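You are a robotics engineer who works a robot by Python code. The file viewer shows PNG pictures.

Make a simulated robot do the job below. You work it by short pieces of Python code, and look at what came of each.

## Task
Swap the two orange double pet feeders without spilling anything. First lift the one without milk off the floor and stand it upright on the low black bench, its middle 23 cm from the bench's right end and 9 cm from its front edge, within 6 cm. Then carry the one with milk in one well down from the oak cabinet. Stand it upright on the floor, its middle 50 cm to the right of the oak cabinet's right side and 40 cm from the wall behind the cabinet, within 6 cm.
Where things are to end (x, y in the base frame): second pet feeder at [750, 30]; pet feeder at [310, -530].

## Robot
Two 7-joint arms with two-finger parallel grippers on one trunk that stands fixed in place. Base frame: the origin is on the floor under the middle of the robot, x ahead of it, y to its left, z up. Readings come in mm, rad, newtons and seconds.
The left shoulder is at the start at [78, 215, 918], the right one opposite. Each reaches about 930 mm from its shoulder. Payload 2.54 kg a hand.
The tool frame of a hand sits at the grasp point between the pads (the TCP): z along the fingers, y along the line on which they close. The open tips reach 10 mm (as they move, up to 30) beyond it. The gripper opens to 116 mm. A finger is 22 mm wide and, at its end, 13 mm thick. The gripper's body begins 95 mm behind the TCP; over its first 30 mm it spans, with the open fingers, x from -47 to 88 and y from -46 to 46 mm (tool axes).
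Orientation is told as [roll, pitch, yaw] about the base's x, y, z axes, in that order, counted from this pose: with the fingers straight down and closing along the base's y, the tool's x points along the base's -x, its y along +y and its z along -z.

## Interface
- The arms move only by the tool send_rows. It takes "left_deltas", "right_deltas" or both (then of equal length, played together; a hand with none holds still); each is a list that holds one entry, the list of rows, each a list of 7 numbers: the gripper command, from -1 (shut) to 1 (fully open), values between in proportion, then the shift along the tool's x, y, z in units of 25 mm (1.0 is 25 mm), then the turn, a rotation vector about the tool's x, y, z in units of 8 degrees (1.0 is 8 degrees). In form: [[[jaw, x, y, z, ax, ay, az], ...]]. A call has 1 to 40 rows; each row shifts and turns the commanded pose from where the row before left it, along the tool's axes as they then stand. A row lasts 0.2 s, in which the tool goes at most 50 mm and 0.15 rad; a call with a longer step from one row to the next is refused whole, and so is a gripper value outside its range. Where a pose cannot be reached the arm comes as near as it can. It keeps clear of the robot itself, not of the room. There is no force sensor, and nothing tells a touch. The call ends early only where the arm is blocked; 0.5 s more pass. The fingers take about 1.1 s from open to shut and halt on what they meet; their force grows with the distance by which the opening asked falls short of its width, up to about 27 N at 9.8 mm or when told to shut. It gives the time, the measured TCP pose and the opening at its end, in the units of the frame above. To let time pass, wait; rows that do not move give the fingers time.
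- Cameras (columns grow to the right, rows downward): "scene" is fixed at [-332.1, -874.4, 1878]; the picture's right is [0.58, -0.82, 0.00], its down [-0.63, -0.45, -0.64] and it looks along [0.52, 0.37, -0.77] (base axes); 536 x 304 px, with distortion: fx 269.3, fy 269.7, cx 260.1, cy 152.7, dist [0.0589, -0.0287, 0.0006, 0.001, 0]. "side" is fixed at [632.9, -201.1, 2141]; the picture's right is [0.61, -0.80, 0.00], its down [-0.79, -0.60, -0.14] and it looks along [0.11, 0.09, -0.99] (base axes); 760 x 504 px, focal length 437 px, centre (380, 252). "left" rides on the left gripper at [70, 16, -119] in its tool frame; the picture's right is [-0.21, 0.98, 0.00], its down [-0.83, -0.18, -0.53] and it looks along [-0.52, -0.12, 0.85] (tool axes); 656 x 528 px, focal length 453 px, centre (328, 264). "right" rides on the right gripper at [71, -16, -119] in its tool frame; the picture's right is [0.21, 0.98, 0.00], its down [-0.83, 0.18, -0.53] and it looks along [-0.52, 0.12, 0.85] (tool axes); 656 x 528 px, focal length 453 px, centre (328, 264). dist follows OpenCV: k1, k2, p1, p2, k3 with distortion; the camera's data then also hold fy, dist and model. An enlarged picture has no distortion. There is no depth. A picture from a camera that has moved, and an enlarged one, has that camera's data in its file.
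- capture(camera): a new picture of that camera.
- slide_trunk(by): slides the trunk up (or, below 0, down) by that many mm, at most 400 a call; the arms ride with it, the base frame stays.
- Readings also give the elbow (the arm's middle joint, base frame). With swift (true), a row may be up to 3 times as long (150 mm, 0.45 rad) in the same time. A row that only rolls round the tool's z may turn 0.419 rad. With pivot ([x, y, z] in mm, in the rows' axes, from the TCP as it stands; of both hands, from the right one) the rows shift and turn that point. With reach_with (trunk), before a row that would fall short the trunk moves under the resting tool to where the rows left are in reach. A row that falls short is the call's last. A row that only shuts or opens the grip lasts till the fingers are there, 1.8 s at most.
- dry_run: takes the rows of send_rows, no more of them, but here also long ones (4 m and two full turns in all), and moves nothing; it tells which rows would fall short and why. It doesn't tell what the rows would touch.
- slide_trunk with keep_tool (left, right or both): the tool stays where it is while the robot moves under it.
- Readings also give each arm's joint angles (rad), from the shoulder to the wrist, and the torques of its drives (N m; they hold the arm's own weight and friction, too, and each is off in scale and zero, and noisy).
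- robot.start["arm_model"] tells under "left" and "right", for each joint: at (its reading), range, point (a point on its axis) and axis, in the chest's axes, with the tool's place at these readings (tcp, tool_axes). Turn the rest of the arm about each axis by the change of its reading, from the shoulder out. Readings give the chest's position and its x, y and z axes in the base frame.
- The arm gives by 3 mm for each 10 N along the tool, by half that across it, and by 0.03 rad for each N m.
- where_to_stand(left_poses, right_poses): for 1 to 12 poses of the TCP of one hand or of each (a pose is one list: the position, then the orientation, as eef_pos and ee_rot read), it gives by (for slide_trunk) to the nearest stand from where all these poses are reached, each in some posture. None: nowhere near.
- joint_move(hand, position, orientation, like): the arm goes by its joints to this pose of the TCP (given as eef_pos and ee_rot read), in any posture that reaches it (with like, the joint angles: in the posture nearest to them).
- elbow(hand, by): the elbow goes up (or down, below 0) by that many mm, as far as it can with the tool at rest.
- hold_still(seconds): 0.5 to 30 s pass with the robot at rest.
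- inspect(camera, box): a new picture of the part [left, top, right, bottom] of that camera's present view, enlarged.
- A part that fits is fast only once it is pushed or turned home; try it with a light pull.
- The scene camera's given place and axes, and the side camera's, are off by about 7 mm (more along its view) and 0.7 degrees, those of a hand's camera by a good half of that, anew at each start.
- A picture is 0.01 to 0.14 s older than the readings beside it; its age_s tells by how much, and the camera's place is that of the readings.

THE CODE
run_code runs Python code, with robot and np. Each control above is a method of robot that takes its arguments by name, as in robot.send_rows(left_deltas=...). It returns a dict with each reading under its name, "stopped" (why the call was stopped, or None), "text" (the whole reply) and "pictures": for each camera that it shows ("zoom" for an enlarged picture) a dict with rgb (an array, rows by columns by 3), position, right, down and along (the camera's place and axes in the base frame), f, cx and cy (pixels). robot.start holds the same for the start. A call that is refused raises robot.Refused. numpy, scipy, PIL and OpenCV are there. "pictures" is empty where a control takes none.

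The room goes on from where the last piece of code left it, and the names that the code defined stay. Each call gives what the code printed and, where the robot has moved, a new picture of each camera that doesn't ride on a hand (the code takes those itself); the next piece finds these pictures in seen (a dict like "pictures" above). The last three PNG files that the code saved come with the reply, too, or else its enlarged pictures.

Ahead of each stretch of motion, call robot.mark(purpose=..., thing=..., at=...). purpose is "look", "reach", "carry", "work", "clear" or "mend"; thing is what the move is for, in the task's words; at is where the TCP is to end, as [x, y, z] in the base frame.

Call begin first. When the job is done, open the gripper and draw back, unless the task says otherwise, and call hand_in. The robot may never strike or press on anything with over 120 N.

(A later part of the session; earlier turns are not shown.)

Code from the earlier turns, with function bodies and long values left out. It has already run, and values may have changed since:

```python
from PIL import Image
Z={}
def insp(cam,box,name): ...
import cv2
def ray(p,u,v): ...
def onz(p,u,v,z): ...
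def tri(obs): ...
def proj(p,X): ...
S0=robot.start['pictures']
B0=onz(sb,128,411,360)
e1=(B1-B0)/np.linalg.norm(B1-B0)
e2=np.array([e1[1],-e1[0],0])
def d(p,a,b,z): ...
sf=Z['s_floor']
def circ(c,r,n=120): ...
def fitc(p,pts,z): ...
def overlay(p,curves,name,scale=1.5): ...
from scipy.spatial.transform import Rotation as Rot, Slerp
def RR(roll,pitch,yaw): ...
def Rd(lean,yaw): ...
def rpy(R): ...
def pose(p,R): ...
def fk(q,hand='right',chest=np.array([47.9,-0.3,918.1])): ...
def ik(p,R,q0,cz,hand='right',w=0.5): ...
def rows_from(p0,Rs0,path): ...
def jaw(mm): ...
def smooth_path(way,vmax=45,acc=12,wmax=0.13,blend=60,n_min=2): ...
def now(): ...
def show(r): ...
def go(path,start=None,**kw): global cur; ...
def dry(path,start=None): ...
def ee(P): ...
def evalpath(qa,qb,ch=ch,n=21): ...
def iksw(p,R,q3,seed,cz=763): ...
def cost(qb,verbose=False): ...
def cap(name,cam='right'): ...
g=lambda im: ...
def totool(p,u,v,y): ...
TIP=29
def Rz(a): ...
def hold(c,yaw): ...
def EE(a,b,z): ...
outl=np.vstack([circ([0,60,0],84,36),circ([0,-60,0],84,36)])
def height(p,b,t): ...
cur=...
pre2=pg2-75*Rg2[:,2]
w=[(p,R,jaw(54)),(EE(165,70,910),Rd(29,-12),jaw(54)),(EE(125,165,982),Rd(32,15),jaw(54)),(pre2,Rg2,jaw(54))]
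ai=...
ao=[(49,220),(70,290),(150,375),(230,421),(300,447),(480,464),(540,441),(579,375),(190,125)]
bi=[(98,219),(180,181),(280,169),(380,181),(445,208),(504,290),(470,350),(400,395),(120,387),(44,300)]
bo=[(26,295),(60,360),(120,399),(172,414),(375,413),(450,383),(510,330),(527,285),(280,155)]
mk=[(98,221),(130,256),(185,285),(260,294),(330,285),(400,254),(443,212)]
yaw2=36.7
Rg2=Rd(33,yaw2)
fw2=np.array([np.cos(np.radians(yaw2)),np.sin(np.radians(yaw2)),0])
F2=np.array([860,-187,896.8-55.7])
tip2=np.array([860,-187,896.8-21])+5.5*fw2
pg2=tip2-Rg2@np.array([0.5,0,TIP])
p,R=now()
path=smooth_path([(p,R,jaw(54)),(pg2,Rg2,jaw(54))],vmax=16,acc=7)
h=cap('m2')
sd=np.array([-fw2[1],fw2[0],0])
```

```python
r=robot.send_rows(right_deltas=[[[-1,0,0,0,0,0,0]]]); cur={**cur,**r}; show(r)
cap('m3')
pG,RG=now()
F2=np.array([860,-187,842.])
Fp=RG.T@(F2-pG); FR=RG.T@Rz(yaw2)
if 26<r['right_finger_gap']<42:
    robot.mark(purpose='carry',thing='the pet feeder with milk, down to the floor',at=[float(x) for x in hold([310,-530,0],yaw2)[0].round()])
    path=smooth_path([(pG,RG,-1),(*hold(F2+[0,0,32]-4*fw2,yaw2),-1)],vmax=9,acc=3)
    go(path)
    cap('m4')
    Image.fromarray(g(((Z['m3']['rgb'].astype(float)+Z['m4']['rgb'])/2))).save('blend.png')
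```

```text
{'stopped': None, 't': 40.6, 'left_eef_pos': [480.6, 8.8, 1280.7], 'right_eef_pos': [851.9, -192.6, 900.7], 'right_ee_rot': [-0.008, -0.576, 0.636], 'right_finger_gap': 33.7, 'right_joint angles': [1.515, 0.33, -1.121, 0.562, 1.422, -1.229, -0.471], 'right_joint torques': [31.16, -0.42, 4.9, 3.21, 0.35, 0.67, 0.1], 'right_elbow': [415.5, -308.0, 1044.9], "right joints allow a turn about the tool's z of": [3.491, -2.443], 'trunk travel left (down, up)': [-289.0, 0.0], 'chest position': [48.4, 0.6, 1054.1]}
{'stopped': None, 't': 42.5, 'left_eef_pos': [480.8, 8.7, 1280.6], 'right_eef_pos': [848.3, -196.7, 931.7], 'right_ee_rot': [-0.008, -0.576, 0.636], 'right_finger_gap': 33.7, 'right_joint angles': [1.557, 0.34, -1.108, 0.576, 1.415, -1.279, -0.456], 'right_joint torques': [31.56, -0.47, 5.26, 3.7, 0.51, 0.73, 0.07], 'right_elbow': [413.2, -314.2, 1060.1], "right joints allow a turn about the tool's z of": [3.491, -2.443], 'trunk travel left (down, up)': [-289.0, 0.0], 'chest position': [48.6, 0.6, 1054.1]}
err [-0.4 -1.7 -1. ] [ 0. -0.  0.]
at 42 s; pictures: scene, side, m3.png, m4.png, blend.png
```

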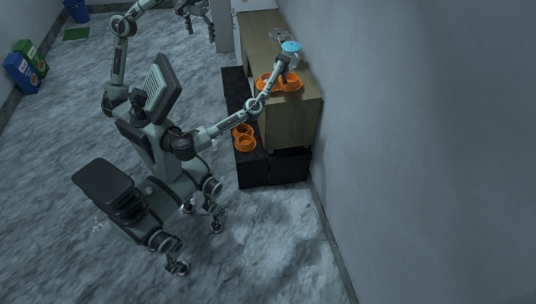

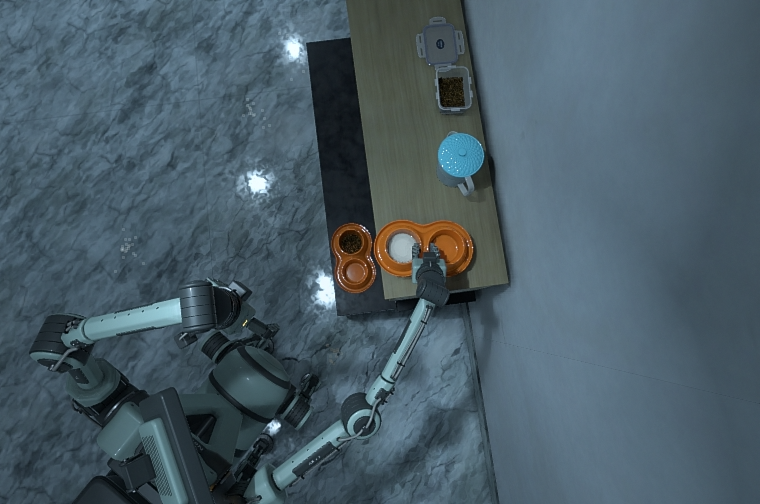

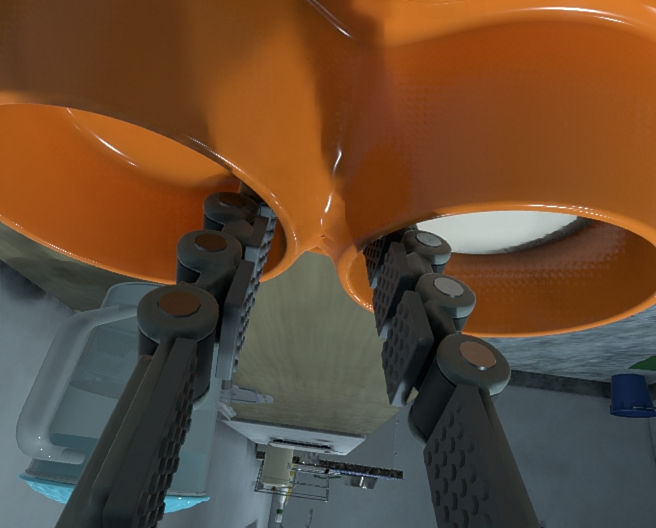

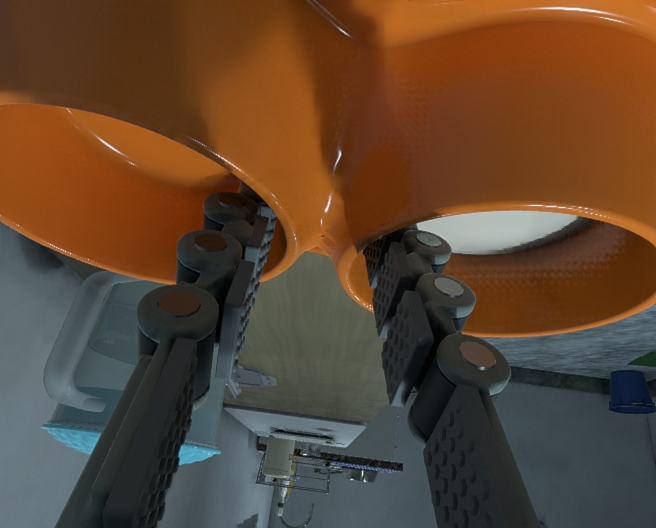

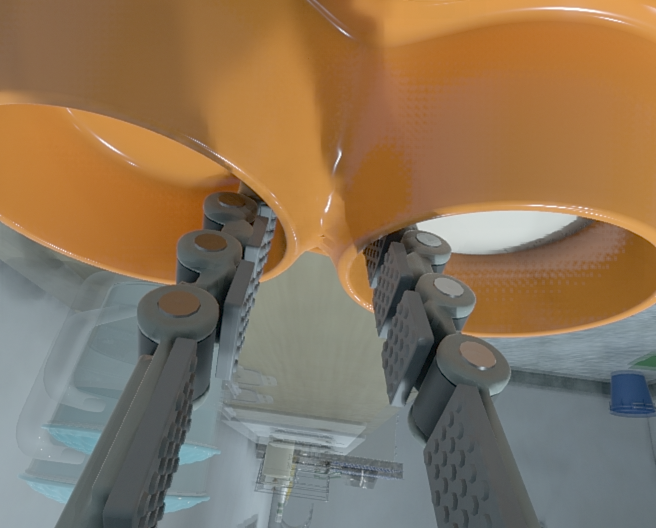

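```python
p,R=now(); c=p+R@Fp; print(ee(c))
w=[(p,R,-1),(*hold(EE(-130,290,880),yaw2),-1),(*hold([310,-530,420],yaw2),-1),(*hold([310,-530,289+32],yaw2),-1)]
path=smooth_path(w,vmax=32,acc=5,blend=70)
q=np.array(cur['right_joint angles'])
for P,Q,j in path:
    c=P+Q@Fp; O=c+outl@(Q@FR).T; a=(O-B0)@e1
    q,e,pts=ik(P,Q,q,1054,w=1.0)
    print(ee(c),'e1max',round(a.max()),q.round(2),round(e,1),pts[3].round())
dry(path+[(*hold([310,-530,285],yaw2),-1)])
```

```text
[153. 322. 873.]
[150. 322. 873.] e1max 242 [ 1.55  0.35 -1.11  0.6   1.41 -1.28 -0.44] 0.0 [ 413. -320. 1057.]
[143. 321. 873.] e1max 235 [ 1.54  0.39 -1.11  0.66  1.41 -1.29 -0.42] 0.0 [ 409. -331. 1053.]
[131. 320. 874.] e1max 223 [ 1.52  0.44 -1.11  0.75  1.41 -1.3  -0.38] 0.0 [ 402. -349. 1047.]
[114. 318. 874.] e1max 206 [ 1.5   0.51 -1.1   0.85  1.42 -1.31 -0.35] 0.0 [ 392. -370. 1042.]
[ 91. 315. 875.] e1max 183 [ 1.48  0.58 -1.1   0.97  1.42 -1.32 -0.31] 0.0 [ 379. -393. 1036.]
[ 64. 312. 875.] e1max 156 [ 1.45  0.67 -1.08  1.09  1.44 -1.33 -0.28] 0.0 [ 362. -419. 1030.]
[ 33. 309. 876.] e1max 125 [ 1.43  0.77 -1.07  1.21  1.46 -1.34 -0.25] 0.0 [ 341. -445. 1026.]
[  2. 305. 877.] e1max 94 [ 1.4   0.86 -1.06  1.31  1.48 -1.35 -0.24] 0.0 [ 319. -468. 1023.]
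[-30. 301. 878.] e1max 62 [ 1.38  0.94 -1.04  1.4   1.51 -1.35 -0.23] 0.0 [ 295. -489. 1022.]
[-61. 298. 878.] e1max 31 [ 1.35  1.03 -1.02  1.48  1.55 -1.35 -0.24] 0.0 [ 270. -507. 1022.]
[-91. 294. 876.] e1max 1 [ 1.32  1.12 -1.01  1.55  1.58 -1.34 -0.25] 0.0 [ 244. -523. 1023.]
[-118.  290.  868.] e1max -26 [ 1.28  1.2  -1.    1.61  1.62 -1.31 -0.26] 0.0 [ 217. -536. 1024.]
[-142.  285.  854.] e1max -50 [ 1.24  1.28 -1.01  1.67  1.65 -1.27 -0.29] 0.0 [ 191. -546. 1026.]
[-163.  279.  835.] e1max -71 [ 1.19  1.36 -1.02  1.72  1.68 -1.2  -0.31] 0.0 [ 166. -554. 1030.]
[-182.  274.  810.] e1max -90 [ 1.13  1.43 -1.05  1.77  1.71 -1.12 -0.35] 0.0 [ 143. -559. 1034.]
[-201.  268.  785.] e1max -109 [ 1.08  1.49 -1.08  1.8   1.73 -1.03 -0.38] 0.0 [ 123. -563. 1040.]
[-220.  262.  760.] e1max -128 [ 1.03  1.55 -1.13  1.83  1.76 -0.94 -0.43] 0.0 [ 105. -565. 1048.]
[-238.  256.  736.] e1max -146 [ 0.99  1.59 -1.18  1.85  1.79 -0.86 -0.48] 0.0 [  91. -566. 1055.]
[-257.  250.  711.] e1max -165 [ 0.95  1.63 -1.23  1.86  1.82 -0.77 -0.55] 0.0 [  79. -566. 1061.]
[-275.  244.  686.] e1max -183 [ 0.91  1.66 -1.29  1.87  1.86 -0.69 -0.62] 0.0 [  71. -566. 1067.]
[-294.  238.  661.] e1max -202 [ 0.88  1.68 -1.35  1.86  1.91 -0.61 -0.7 ] 0.0 [  65. -565. 1070.]
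[-313.  233.  636.] e1max -221 [ 0.85  1.7  -1.41  1.85  1.97 -0.53 -0.81] 0.0 [  62. -565. 1072.]
[-331.  227.  611.] e1max -239 [ 0.83  1.7  -1.48  1.83  2.06 -0.47 -0.93] 0.0 [  61. -565. 1072.]
[-350.  221.  586.] e1max -258 [ 0.83  1.69 -1.56  1.79  2.18 -0.41 -1.08] 0.0 [  61. -565. 1070.]
[-369.  215.  561.] e1max -277 [ 0.84  1.68 -1.65  1.76  2.34 -0.36 -1.27] 0.0 [  63. -565. 1065.]
[-387.  209.  537.] e1max -295 [ 0.86  1.66 -1.76  1.71  2.54 -0.33 -1.51] 0.0 [  67. -566. 1059.]
[-406.  203.  512.] e1max -314 [ 0.88  1.63 -1.86  1.65  2.8  -0.31 -1.78] 0.0 [  73. -566. 1051.]
[-425.  197.  487.] e1max -333 [ 1.54  1.62 -2.57  1.6   2.86 -0.32 -1.88] 3.9 [  70. -565. 1038.]
[-443.  192.  462.] e1max -351 [ 1.49  1.6  -2.57  1.59  2.86 -0.29 -1.87] 18.8 [  79. -565. 1037.]
[-457.  187.  435.] e1max -365 [-0.66  1.38 -0.36  1.43  2.86 -0.4  -2.02] 0.1 [  48. -558.  985.]
[-467.  184.  407.] e1max -375 [-0.55  1.29 -0.44  1.33  2.78 -0.44 -2.01] 0.0 [  38. -549.  955.]
[-473.  182.  382.] e1max -381 [-0.46  1.21 -0.49  1.24  2.72 -0.48 -2.02] 0.0 [  35. -540.  928.]
[-475.  182.  361.] e1max -383 [-0.39  1.14 -0.53  1.15  2.68 -0.51 -2.03] 0.0 [  35. -530.  905.]
[-475.  182.  343.] e1max -383 [-0.33  1.09 -0.56  1.07  2.65 -0.54 -2.04] 0.0 [  38. -521.  886.]
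[-475.  182.  331.] e1max -383 [-0.29  1.05 -0.58  1.01  2.63 -0.56 -2.05] 0.0 [  41. -514.  873.]
[-475.  182.  323.] e1max -383 [-0.27  1.03 -0.58  0.97  2.62 -0.57 -2.06] 0.0 [  43. -509.  866.]
[-475.  182.  321.] e1max -383 [-0.26  1.02 -0.59  0.96  2.61 -0.58 -2.06] 0.0 [  44. -507.  863.]
38 every row is in reach
at 42 s; pictures: scene, side
```

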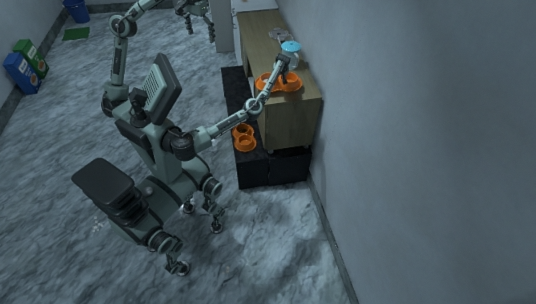

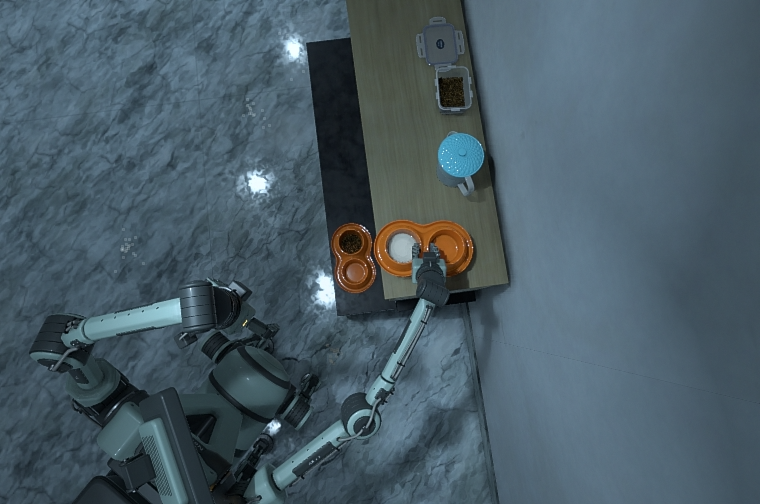

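```python
w=[(p,R,-1),(*hold(EE(-110,285,880),yaw2),-1),(*hold(EE(-215,250,800),yaw2),-1)]
path=smooth_path(w,vmax=32,acc=5,blend=50)
for P,Q,j in path:
    c=P+Q@Fp; O=c+outl@(Q@FR).T; a=(O-B0)@e1
    print(ee(c),'e1max',round(a.max()))
dry(path)
robot.mark(purpose='carry',thing='the pet feeder with milk, down to the floor',at=[float(x) for x in hold([310,-530,0],yaw2)[0].round()])
go(path)
cap('m5')
```

```text
[150. 322. 873.] e1max 242
[143. 321. 873.] e1max 235
[131. 319. 874.] e1max 223
[113. 317. 874.] e1max 205
[ 91. 313. 875.] e1max 183
[ 64. 310. 875.] e1max 156
[ 33. 305. 876.] e1max 125
[  1. 301. 877.] e1max 93
[-31. 296. 878.] e1max 61
[-62. 292. 879.] e1max 30
[-92. 287. 876.] e1max 0
[-120.  280.  867.] e1max -28
[-146.  273.  852.] e1max -54
[-167.  266.  836.] e1max -75
[-184.  260.  823.] e1max -92
[-198.  256.  813.] e1max -106
[-207.  253.  806.] e1max -115
[-213.  251.  801.] e1max -121
[-215.  250.  800.] e1max -123
19 every row is in reach
{'stopped': None, 't': 46.5, 'left_eef_pos': [480.5, 9.0, 1280.4], 'right_eef_pos': [536.8, -403.0, 858.2], 'right_ee_rot': [-0.008, -0.576, 0.636], 'right_finger_gap': 33.7, 'right_joint angles': [1.107, 1.557, -1.103, 1.874, 1.759, -1.031, -0.372], 'right_joint torques': [13.01, 4.98, 9.67, -0.5, 0.46, 0.76, 0.01], 'right_elbow': [99.5, -565.9, 1051.8], "right joints allow a turn about the tool's z of": [3.316, -2.618], 'trunk travel left (down, up)': [-289.0, 0.0], 'chest position': [48.5, 0.5, 1054.4]}
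err [ 1.6 -0.3 -0.5] [ 0. -0.  0.]
at 47 s; pictures: scene, side, m5.png
```

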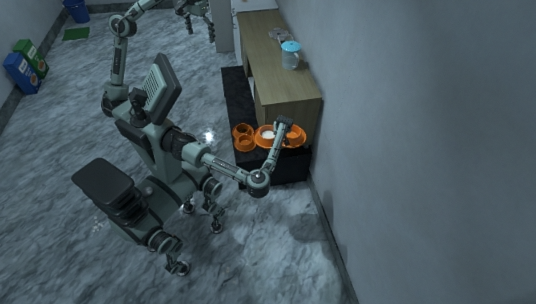

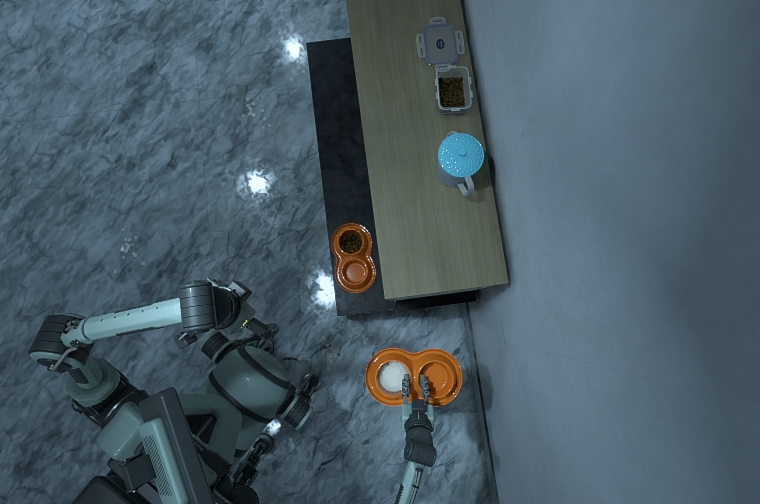

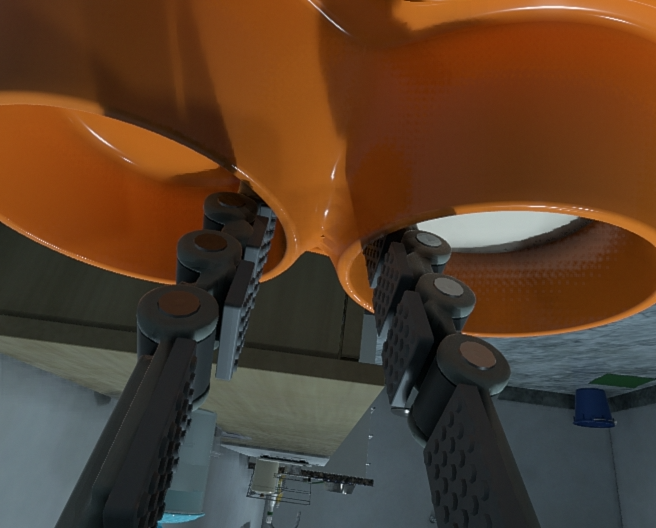

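```python
r=robot.slide_trunk(by=-289); cur={**cur,**r}; show(r)
cap('m6')
def simq(path,q,cz):
    c=np.array([48.7,0,cz]);out=[];p,R,_=fk(q,'right',c);q=q.copy()
    for P,Q,j in path:
        for it in range(8):
            p,R,_=fk(q,'right',c); e=np.r_[(P-p)/1000,0.3*Rot.from_matrix(Q@R.T).as_rotvec()]
            J=np.zeros((6,7))
            for k in range(7):
                dq=np.zeros(7);dq[k]=1e-5;p2,R2,_=fk(q+dq,'right',c);J[:,k]=np.r_[(p2-p)/1000,0.3*Rot.from_matrix(R2@R.T).as_rotvec()]/1e-5
            q=q+(0.5 if it<3 else 1)*J.T@np.linalg.solve(J@J.T+1e-6*np.eye(6),e)
        out.append(q.copy())
    return np.array(out)
p,R=now();q=np.array(cur['right_joint angles']);print((p+R@Fp).round())
opts={}
for name,via,yv,ye in [('straight',[310,-530,90],36.7,36.7),('fwd',[490,-440,150],36.7,36.7),('fwd55',[490,-440,150],45,55),('fwd20',[490,-440,150],36.7,20),('mid',[430,-460,150],36.7,36.7),('mid60',[420,-460,150],55,60),('str60',[330,-515,90],60,62)]:
    w=[(p,R,-1),(*hold(via,yv),-1),(*hold([310,-530,40],ye),-1),(*hold([310,-530,15],ye),-1)]
    path=smooth_path(w,vmax=30,acc=5,blend=60); opts[name]=path
    Qs=simq(path,q,763)
    print(name,len(path),'end',Qs[-1].round(2),'max|q5|',np.abs(Qs[:,4]).max().round(2),'min|q6|',np.abs(Qs[:,5]).min().round(2),'maxstep',np.abs(np.diff(Qs,axis=0)).max().round(2),'q3min',Qs[:,2].min().round(2))
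```

```text
{'stopped': None, 't': 50.6, 'left_eef_pos': [482.3, 8.1, 991.8], 'right_eef_pos': [535.0, -403.1, 570.5], 'right_ee_rot': [-0.008, -0.576, 0.636], 'right_finger_gap': 33.7, 'right_joint angles': [1.134, 1.555, -1.126, 1.873, 1.761, -1.035, -0.374], 'right_joint torques': [12.44, 4.35, 10.08, -0.37, 0.36, 0.87, 0.02], 'right_elbow': [103.4, -565.8, 762.6], 'trunk travel left (down, up)': [0.0, 289.0], 'chest position': [48.4, -0.1, 765.2]}
[ 543. -398.  512.]
straight 26 end [ 0.44  1.07 -1.97  0.87  3.9  -0.65 -2.71] max|q5| 3.9 min|q6| 0.3 maxstep 0.29 q3min -2.02
fwd 27 end [-0.14  1.02 -0.8   0.87  2.82 -0.58 -2.19] max|q5| 2.84 min|q6| 0.31 maxstep 0.16 q3min -1.45
fwd55 27 end [ 0.1   0.98 -1.05  0.64  2.77 -0.84 -2.37] max|q5| 2.79 min|q6| 0.45 maxstep 0.14 q3min -1.42
fwd20 27 end [-0.33  0.99 -0.57  1.05  2.82 -0.34 -2.02] max|q5| 2.84 min|q6| 0.22 maxstep 0.16 q3min -1.45
mid 26 end [-0.04  1.06 -1.04  0.87  3.07 -0.57 -2.32] max|q5| 3.09 min|q6| 0.26 maxstep 0.21 q3min -1.54
mid60 26 end [ 0.24  0.96 -1.35  0.55  2.96 -0.9  -2.48] max|q5| 2.96 min|q6| 0.51 maxstep 0.15 q3min -1.52
str60 25 end [ 0.35  0.95 -1.64  0.52  3.19 -0.93 -2.57] max|q5| 3.19 min|q6| 0.53 maxstep 0.17 q3min -1.71
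at 51 s; pictures: scene, side, m6.png
```

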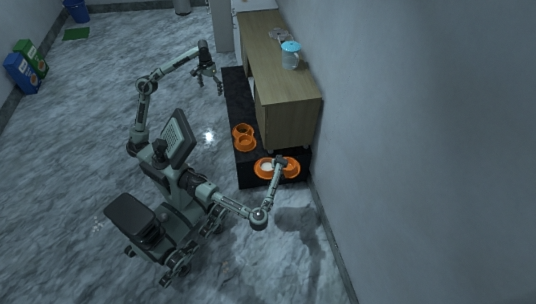

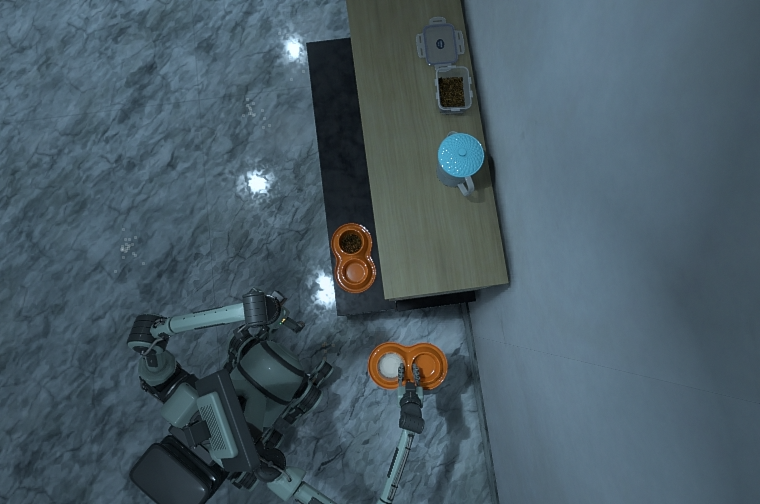

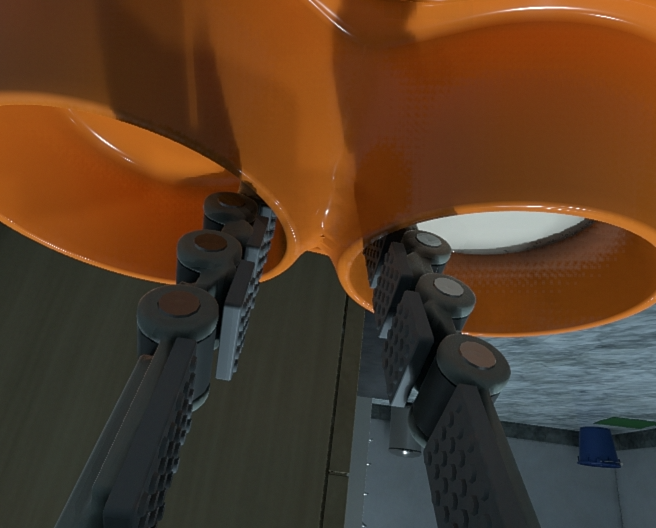

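```python
w=[(p,R,-1),(*hold([500,-430,135],43),-1),(*hold([330,-520,45],44.4),-1),(*hold([310,-530,15],44.4),-1)]
path=smooth_path(w,vmax=30,acc=5,blend=80)
Qs=simq(path,q,763); print(len(path),'end',Qs[-1].round(2),'max|q5|',np.abs(Qs[:,4]).max().round(2),'min|q6|',np.abs(Qs[:,5]).min().round(2),'maxstep',np.abs(np.diff(Qs,axis=0)).max().round(2))
print([ (P+Q@Fp).round().tolist() for P,Q,j in path[::3]])
t=robot.dry_run(right_deltas=[rows_from(p,R,path+[(*hold([310,-530,-5],44.4),-1)])])['text'];print(t)
if t.startswith('every row') and np.abs(Qs[:,4]).max()<2.86:
    robot.mark(purpose='carry',thing='the pet feeder with milk, down to the floor',at=[float(x) for x in hold([310,-530,0],44.4)[0].round()])
    go(path)
    cap('m7')
    P,Q=now(); print((P+Q@Fp).round(1),np.degrees(Rot.from_matrix(Q@FR).as_euler('xyz')).round(2))
```

```text
28 end [-0.05  1.01 -0.89  0.78  2.79 -0.69 -2.26] max|q5| 2.79 min|q6| 0.41 maxstep 0.12
[[543.0, -398.0, 509.0], [539.0, -401.0, 474.0], [530.0, -407.0, 398.0], [520.0, -415.0, 313.0], [511.0, -422.0, 228.0], [490.0, -435.0, 152.0], [437.0, -463.0, 102.0], [369.0, -499.0, 64.0], [321.0, -524.0, 32.0], [310.0, -530.0, 15.0]]
every row is in reach
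{'stopped': None, 't': 56.5, 'left_eef_pos': [482.2, 8.2, 991.7], 'right_eef_pos': [302.3, -535.1, 73.3], 'right_ee_rot': [-0.008, -0.577, 0.768], 'right_finger_gap': 33.7, 'right_joint angles': [-0.159, 0.922, -0.538, 0.77, 2.426, -0.756, -2.124], 'right_joint torques': [5.11, 13.56, 4.34, 0.62, 0.64, -0.34, 0.11], 'right_elbow': [58.6, -486.6, 546.2], "right joints allow a turn about the tool's z of": [5.236, -0.873], 'trunk travel left (down, up)': [0.0, 289.0], 'chest position': [48.3, 1.3, 762.9]}
err [-0.4  1.5 -0.4] [ 0.04 -0.04 -0.14]
[ 309.6 -528.4   14.6] [-0.   -0.06 44.26]
at 57 s; pictures: scene, side, m7.png
```

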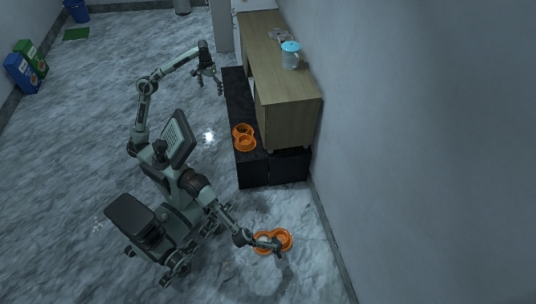

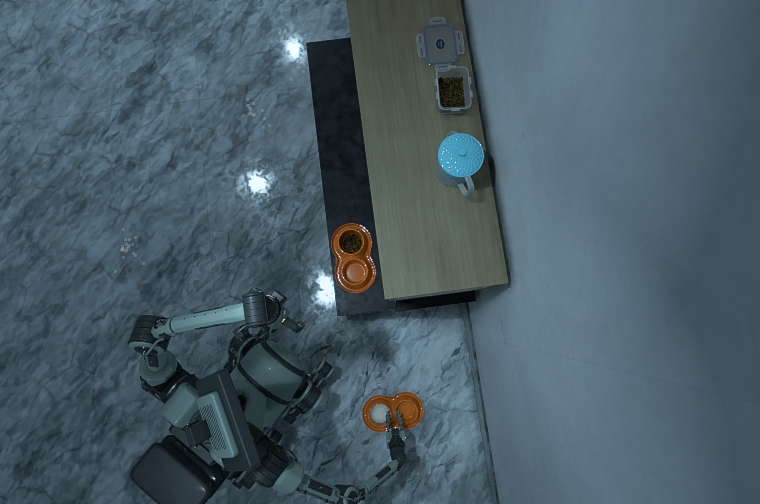

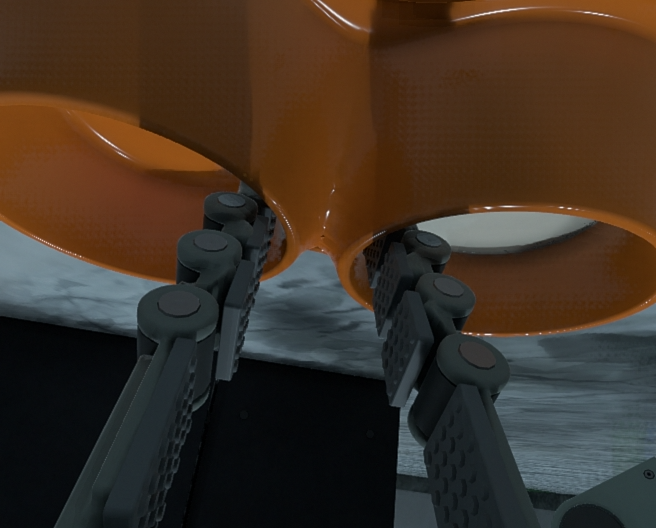

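```python
P,Q=now()
path=smooth_path([(P,Q,-1),(*hold([310,-529.5,-2.5],44.3),-1)],vmax=5,acc=2)
go(path)
P,Q=now(); print((P+Q@Fp).round(1),np.degrees(Rot.from_matrix(Q@FR).as_euler('xyz')).round(2))
cap('m8')
insp('scene',[243,218,303,262],'c_f'); Image.fromarray(g(Z['c_f']['rgb'])).save('c_f.png')
```

```text
{'stopped': None, 't': 57.9, 'left_eef_pos': [482.0, 8.5, 991.9], 'right_eef_pos': [302.9, -538.6, 58.5], 'right_ee_rot': [-0.004, -0.579, 0.768], 'right_finger_gap': 33.7, 'right_joint angles': [-0.087, 0.859, -0.541, 0.635, 2.402, -0.81, -2.173], 'right_joint torques': [4.62, 12.77, 3.05, -1.23, 0.26, 0.21, 0.12], 'right_elbow': [73.9, -472.3, 525.9], "right joints allow a turn about the tool's z of": [5.236, -0.873], 'trunk travel left (down, up)': [0.0, 289.0], 'chest position': [48.2, 1.6, 763.1]}
err [ 0.2 -2.5  2.3] [0.26 0.01 0.09]
[ 310.2 -531.7   -0.2] [ 0.19 -0.17 44.39]
c_f (306, 536, 3) {'position': array([-332.1, -874.4, 1878. ]), 'right': array([ 0.5775, -0.8164,  0.    ]), 'down': array([-0.6291, -0.445 , -0.6373]), 'along': array([ 0.5203,  0.368 , -0.7706]), 'f': 1908.7, 'cx': 177.1, 'cy': -459.8, 'age_s': 0.085}
at 58 s; pictures: scene, side, m8.png, c_f.png
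```

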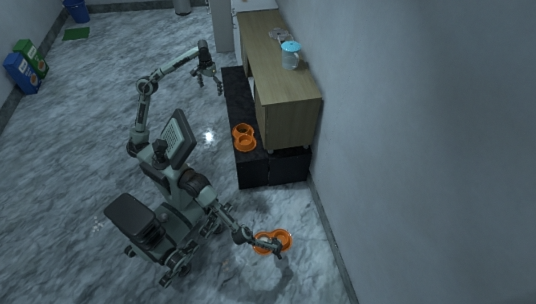

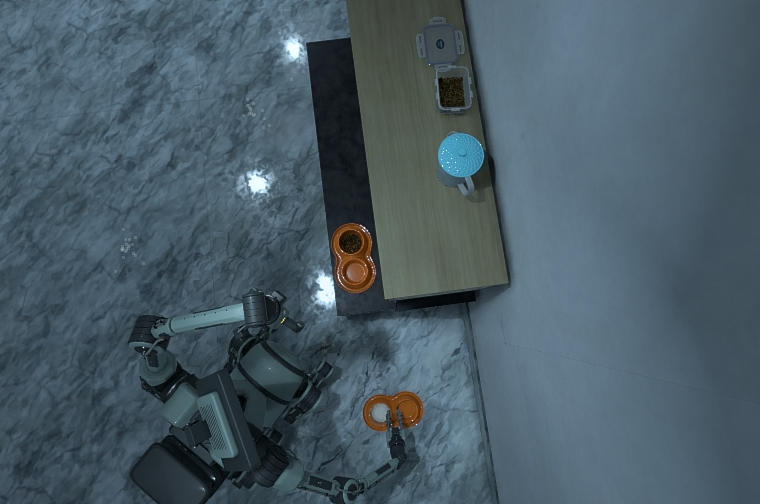

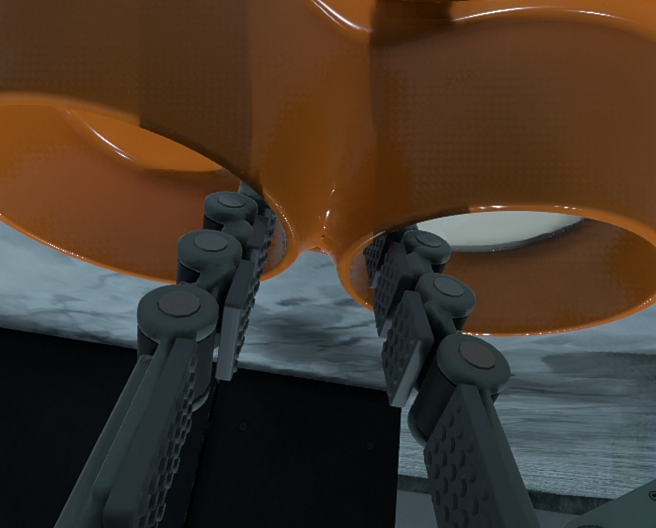

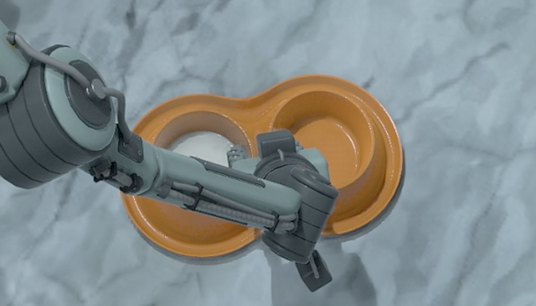

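```python
P,Q=now()
a=P+[0,0,60]-20*np.array([np.cos(.775),np.sin(.775),0]); b=a+[0,0,130]
path=smooth_path([(P,Q,jaw(54)),(a,Q,jaw(54)),(b,Q,1)],vmax=30,acc=8,blend=20)
path=[(x,y,(jaw(54) if x[2]<P[2]+60 else 1.0)) for x,y,j in path]
dry(path)
robot.mark(purpose='clear',thing='the pet feeder with milk, on the floor',at=[float(x) for x in b.round()])
r=robot.send_rows(right_deltas=[[[jaw(54),0,0,0,0,0,0]]]); cur={**cur,**r}; show(r)
if r['right_finger_gap']>50: go(path,start=(P,Q))
cap('m9')
insp('side',[345,370,445,450],'e_floor')
insp('side',[310,205,410,320],'e_bench')
```

```text
11 every row is in reach
{'stopped': None, 't': 58.6, 'left_eef_pos': [482.2, 8.3, 991.8], 'right_eef_pos': [302.7, -538.3, 57.9], 'right_ee_rot': [-0.002, -0.571, 0.77], 'right_finger_gap': 54.5, 'right_joint angles': [-0.082, 0.859, -0.548, 0.635, 2.395, -0.805, -2.166], 'right_joint torques': [5.03, 12.99, 3.43, 0.18, 0.49, -0.23, 0.09], 'right_elbow': [73.9, -472.3, 525.9], "right joints allow a turn about the tool's z of": [5.236, -0.873], 'trunk travel left (down, up)': [0.0, 289.0], 'chest position': [48.3, 1.4, 762.8]}
{'stopped': None, 't': 61.1, 'left_eef_pos': [482.1, 8.3, 991.7], 'right_eef_pos': [288.2, -552.6, 245.7], 'right_ee_rot': [-0.007, -0.573, 0.771], 'right_finger_gap': 116.0, 'right_joint angles': [-1.068, 1.201, 0.307, 1.44, 2.32, -0.684, -1.77], 'right_joint torques': [1.23, 6.45, 6.34, 0.41, 0.58, -0.14, 0.05], 'right_elbow': [-18.4, -541.0, 688.8], "right joints allow a turn about the tool's z of": [4.887, -1.396], 'trunk travel left (down, up)': [0.0, 289.0], 'chest position': [48.3, 1.4, 762.8]}
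err [-0.4 -0.  -2.8] [-0.34  0.15  0.08]
e_floor (504, 760, 3) {'position': array([ 632.9, -201.1, 2141. ]), 'right': array([ 0.6064, -0.7952,  0.    ]), 'down': array([-0.7873, -0.6003, -0.1408]), 'along': array([ 0.1119,  0.0853, -0.99  ]), 'f': 2753.3, 'cx': 285.5, 'cy': -743.4, 'age_s': 0.091}
e_bench (504, 760, 3) {'position': array([ 632.9, -201.1, 2141. ]), 'right': array([ 0.6064, -0.7952,  0.    ]), 'down': array([-0.7873, -0.6003, -0.1408]), 'along': array([ 0.1119,  0.0853, -0.99  ]), 'f': 1915.4, 'cx': 467.7, 'cy': 206.0, 'age_s': 0.091}
at 61 s; pictures: scene, side, m9.png, e_floor.png, e_bench.png
```

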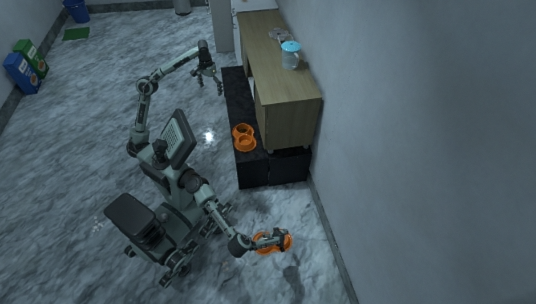

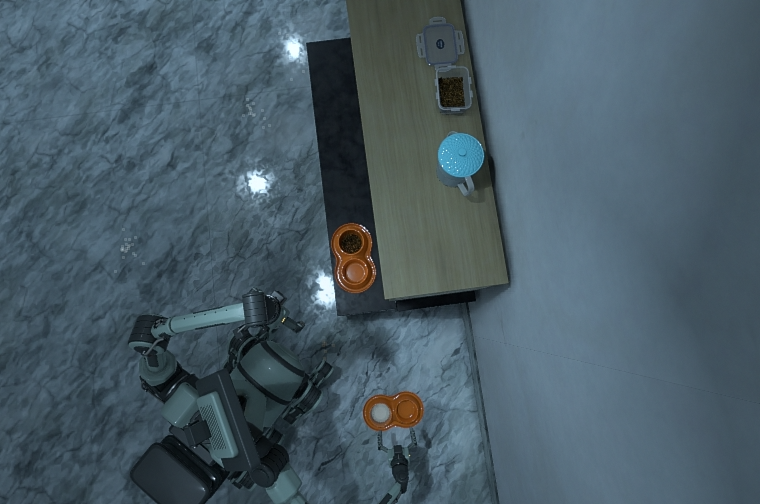

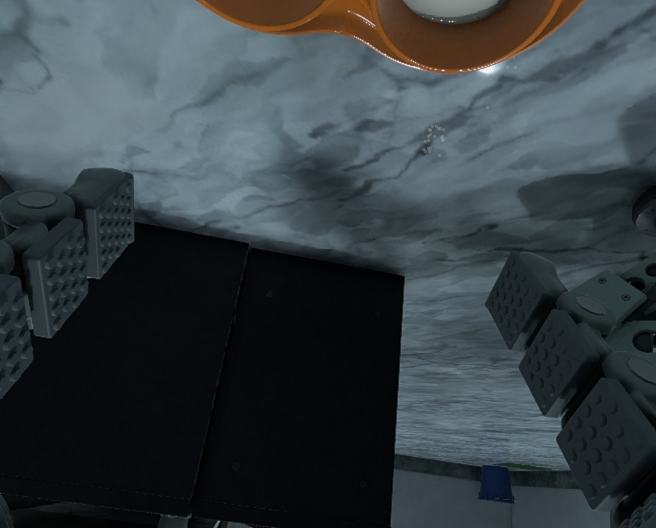

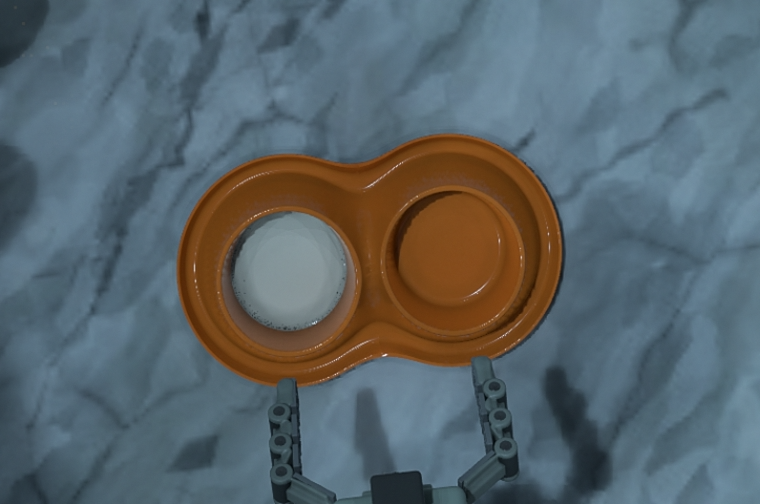

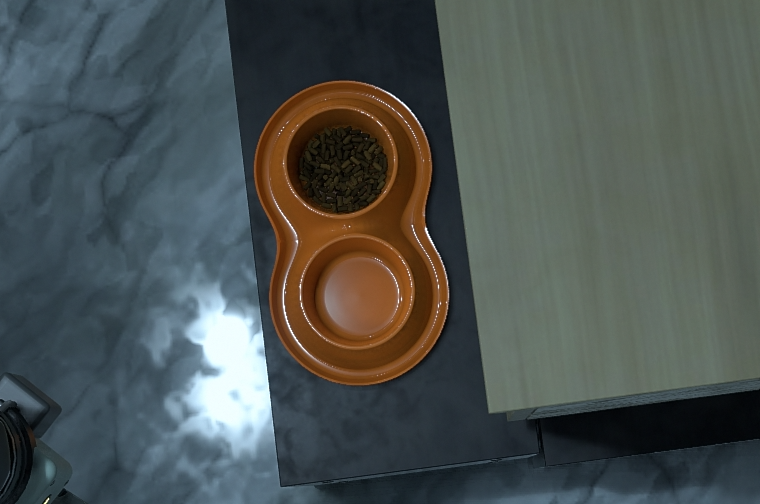

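```python
ef=Z['e_floor'];eb=Z['e_bench']
m=(onz(ef,290,280,56)+onz(ef,453,261,56))/2; k=(onz(eb,340,162,418)+onz(eb,357,291,418))/2
print('milk feeder',m.round(),'right of cabinet',round(28-(m-B0)@e1),'from wall',round(598-(m-B0)@e2))
print('kibble feeder',k.round(),ee(k))
print('specks now',onz(Z['m9'],432,138,0).round(),'specks at start',onz(sf,25,200,0).round())
a=S0['side']['rgb'][0:460,280:540];b=robot.capture(camera='side')['pictures']['side']['rgb'][0:460,280:540]
Image.fromarray(g(cv2.resize(np.hstack([a,b]),None,fx=2,fy=2,interpolation=cv2.INTER_CUBIC))).save('cmp.png')
```

```text
milk feeder [ 315. -523.   56.] right of cabinet 494 from wall 419
kibble feeder [747.  22. 418.] [224.  93. 418.]
specks now [ 358. -335.    0.] specks at start [ 346. -135.    0.]
at 61 s; pictures: cmp.png
```

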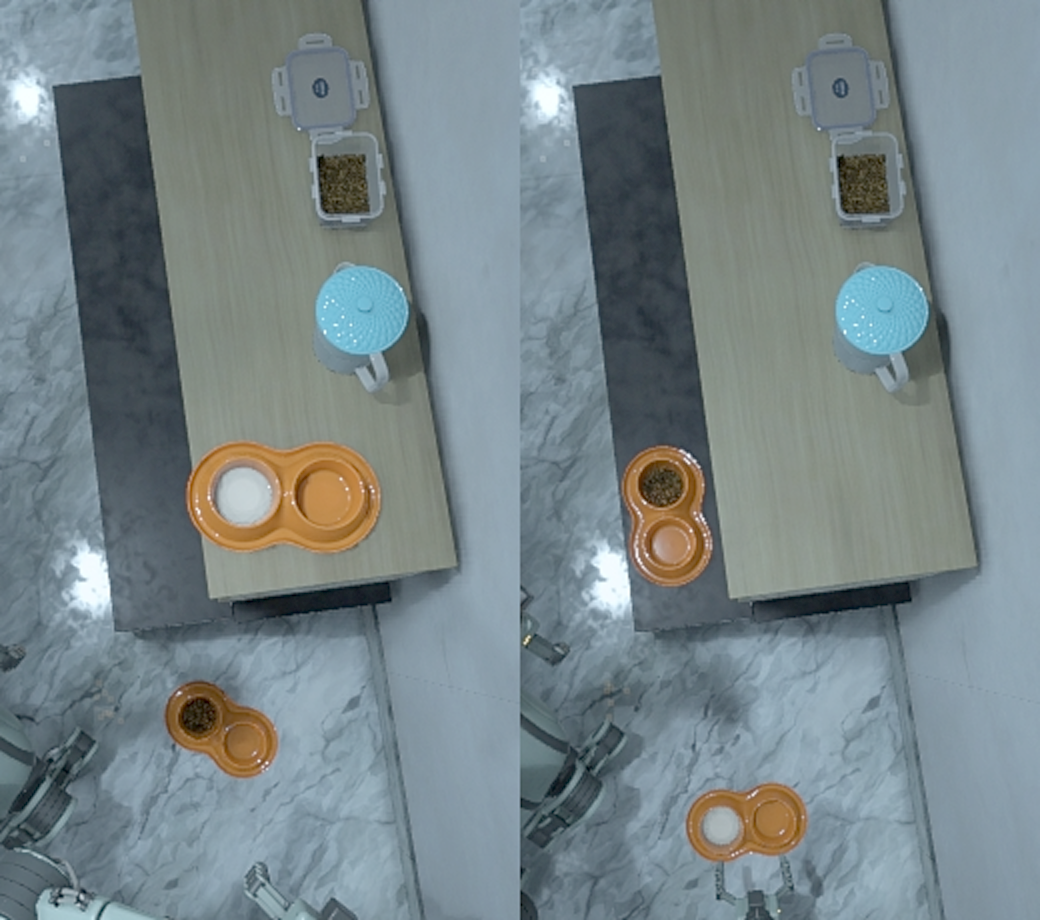

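```python
insp('right',[380,90,490,180],'sp1')
u,v=proj(S0['side'],np.array([358,-335,0.]))[0]; print(u,v)
insp('side',[int(u-40),int(v-30),int(u+40),int(v+30)],'sp2')
print(proj(Z['sp2'],np.array([358,-335,0.])))
```

```text
sp1 (528, 656, 3) {'position': array([ 211.9, -648. ,  307. ]), 'right': array([-0.8074,  0.5774, -0.1207]), 'down': array([0.1628, 0.415 , 0.8951]), 'along': array([ 0.567 ,  0.7031, -0.4291]), 'f': 2658.7, 'cx': -299.7, 'cy': 1020.8, 'age_s': 0.018}
367.33178009574647 377.84937754759295
sp2 (504, 760, 3) {'position': array([ 632.9, -201.1, 2141. ]), 'right': array([ 0.6064, -0.7952,  0.    ]), 'down': array([-0.7873, -0.6003, -0.1408]), 'along': array([ 0.1119,  0.0853, -0.99  ]), 'f': 3671.1, 'cx': 489.2, 'cy': -798.0, 'age_s': 0.091}
[[382.77825609 259.22116685]]
at 61 s; pictures: sp1.png, sp2.png
```

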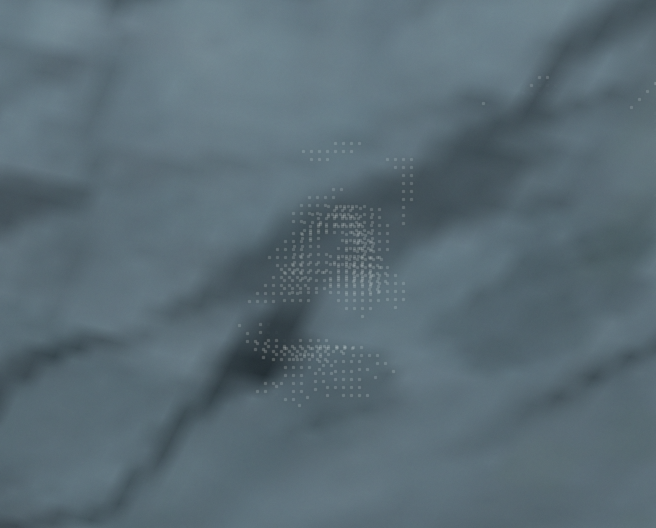

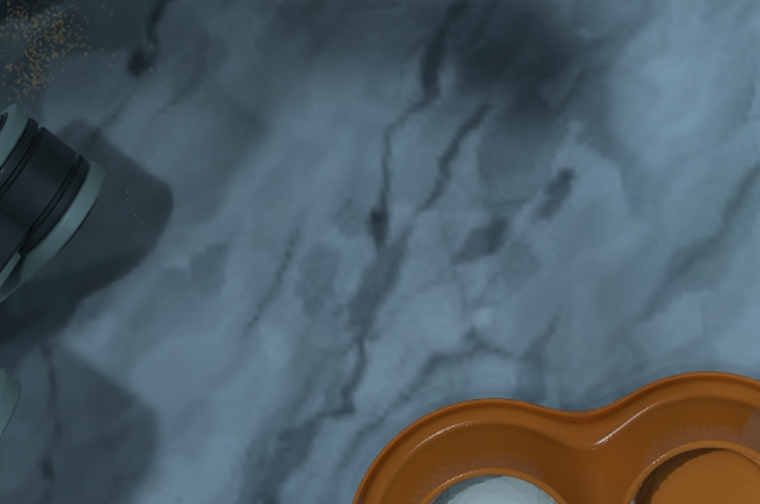

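Request:
hand_in()

```text
Handed in.
```

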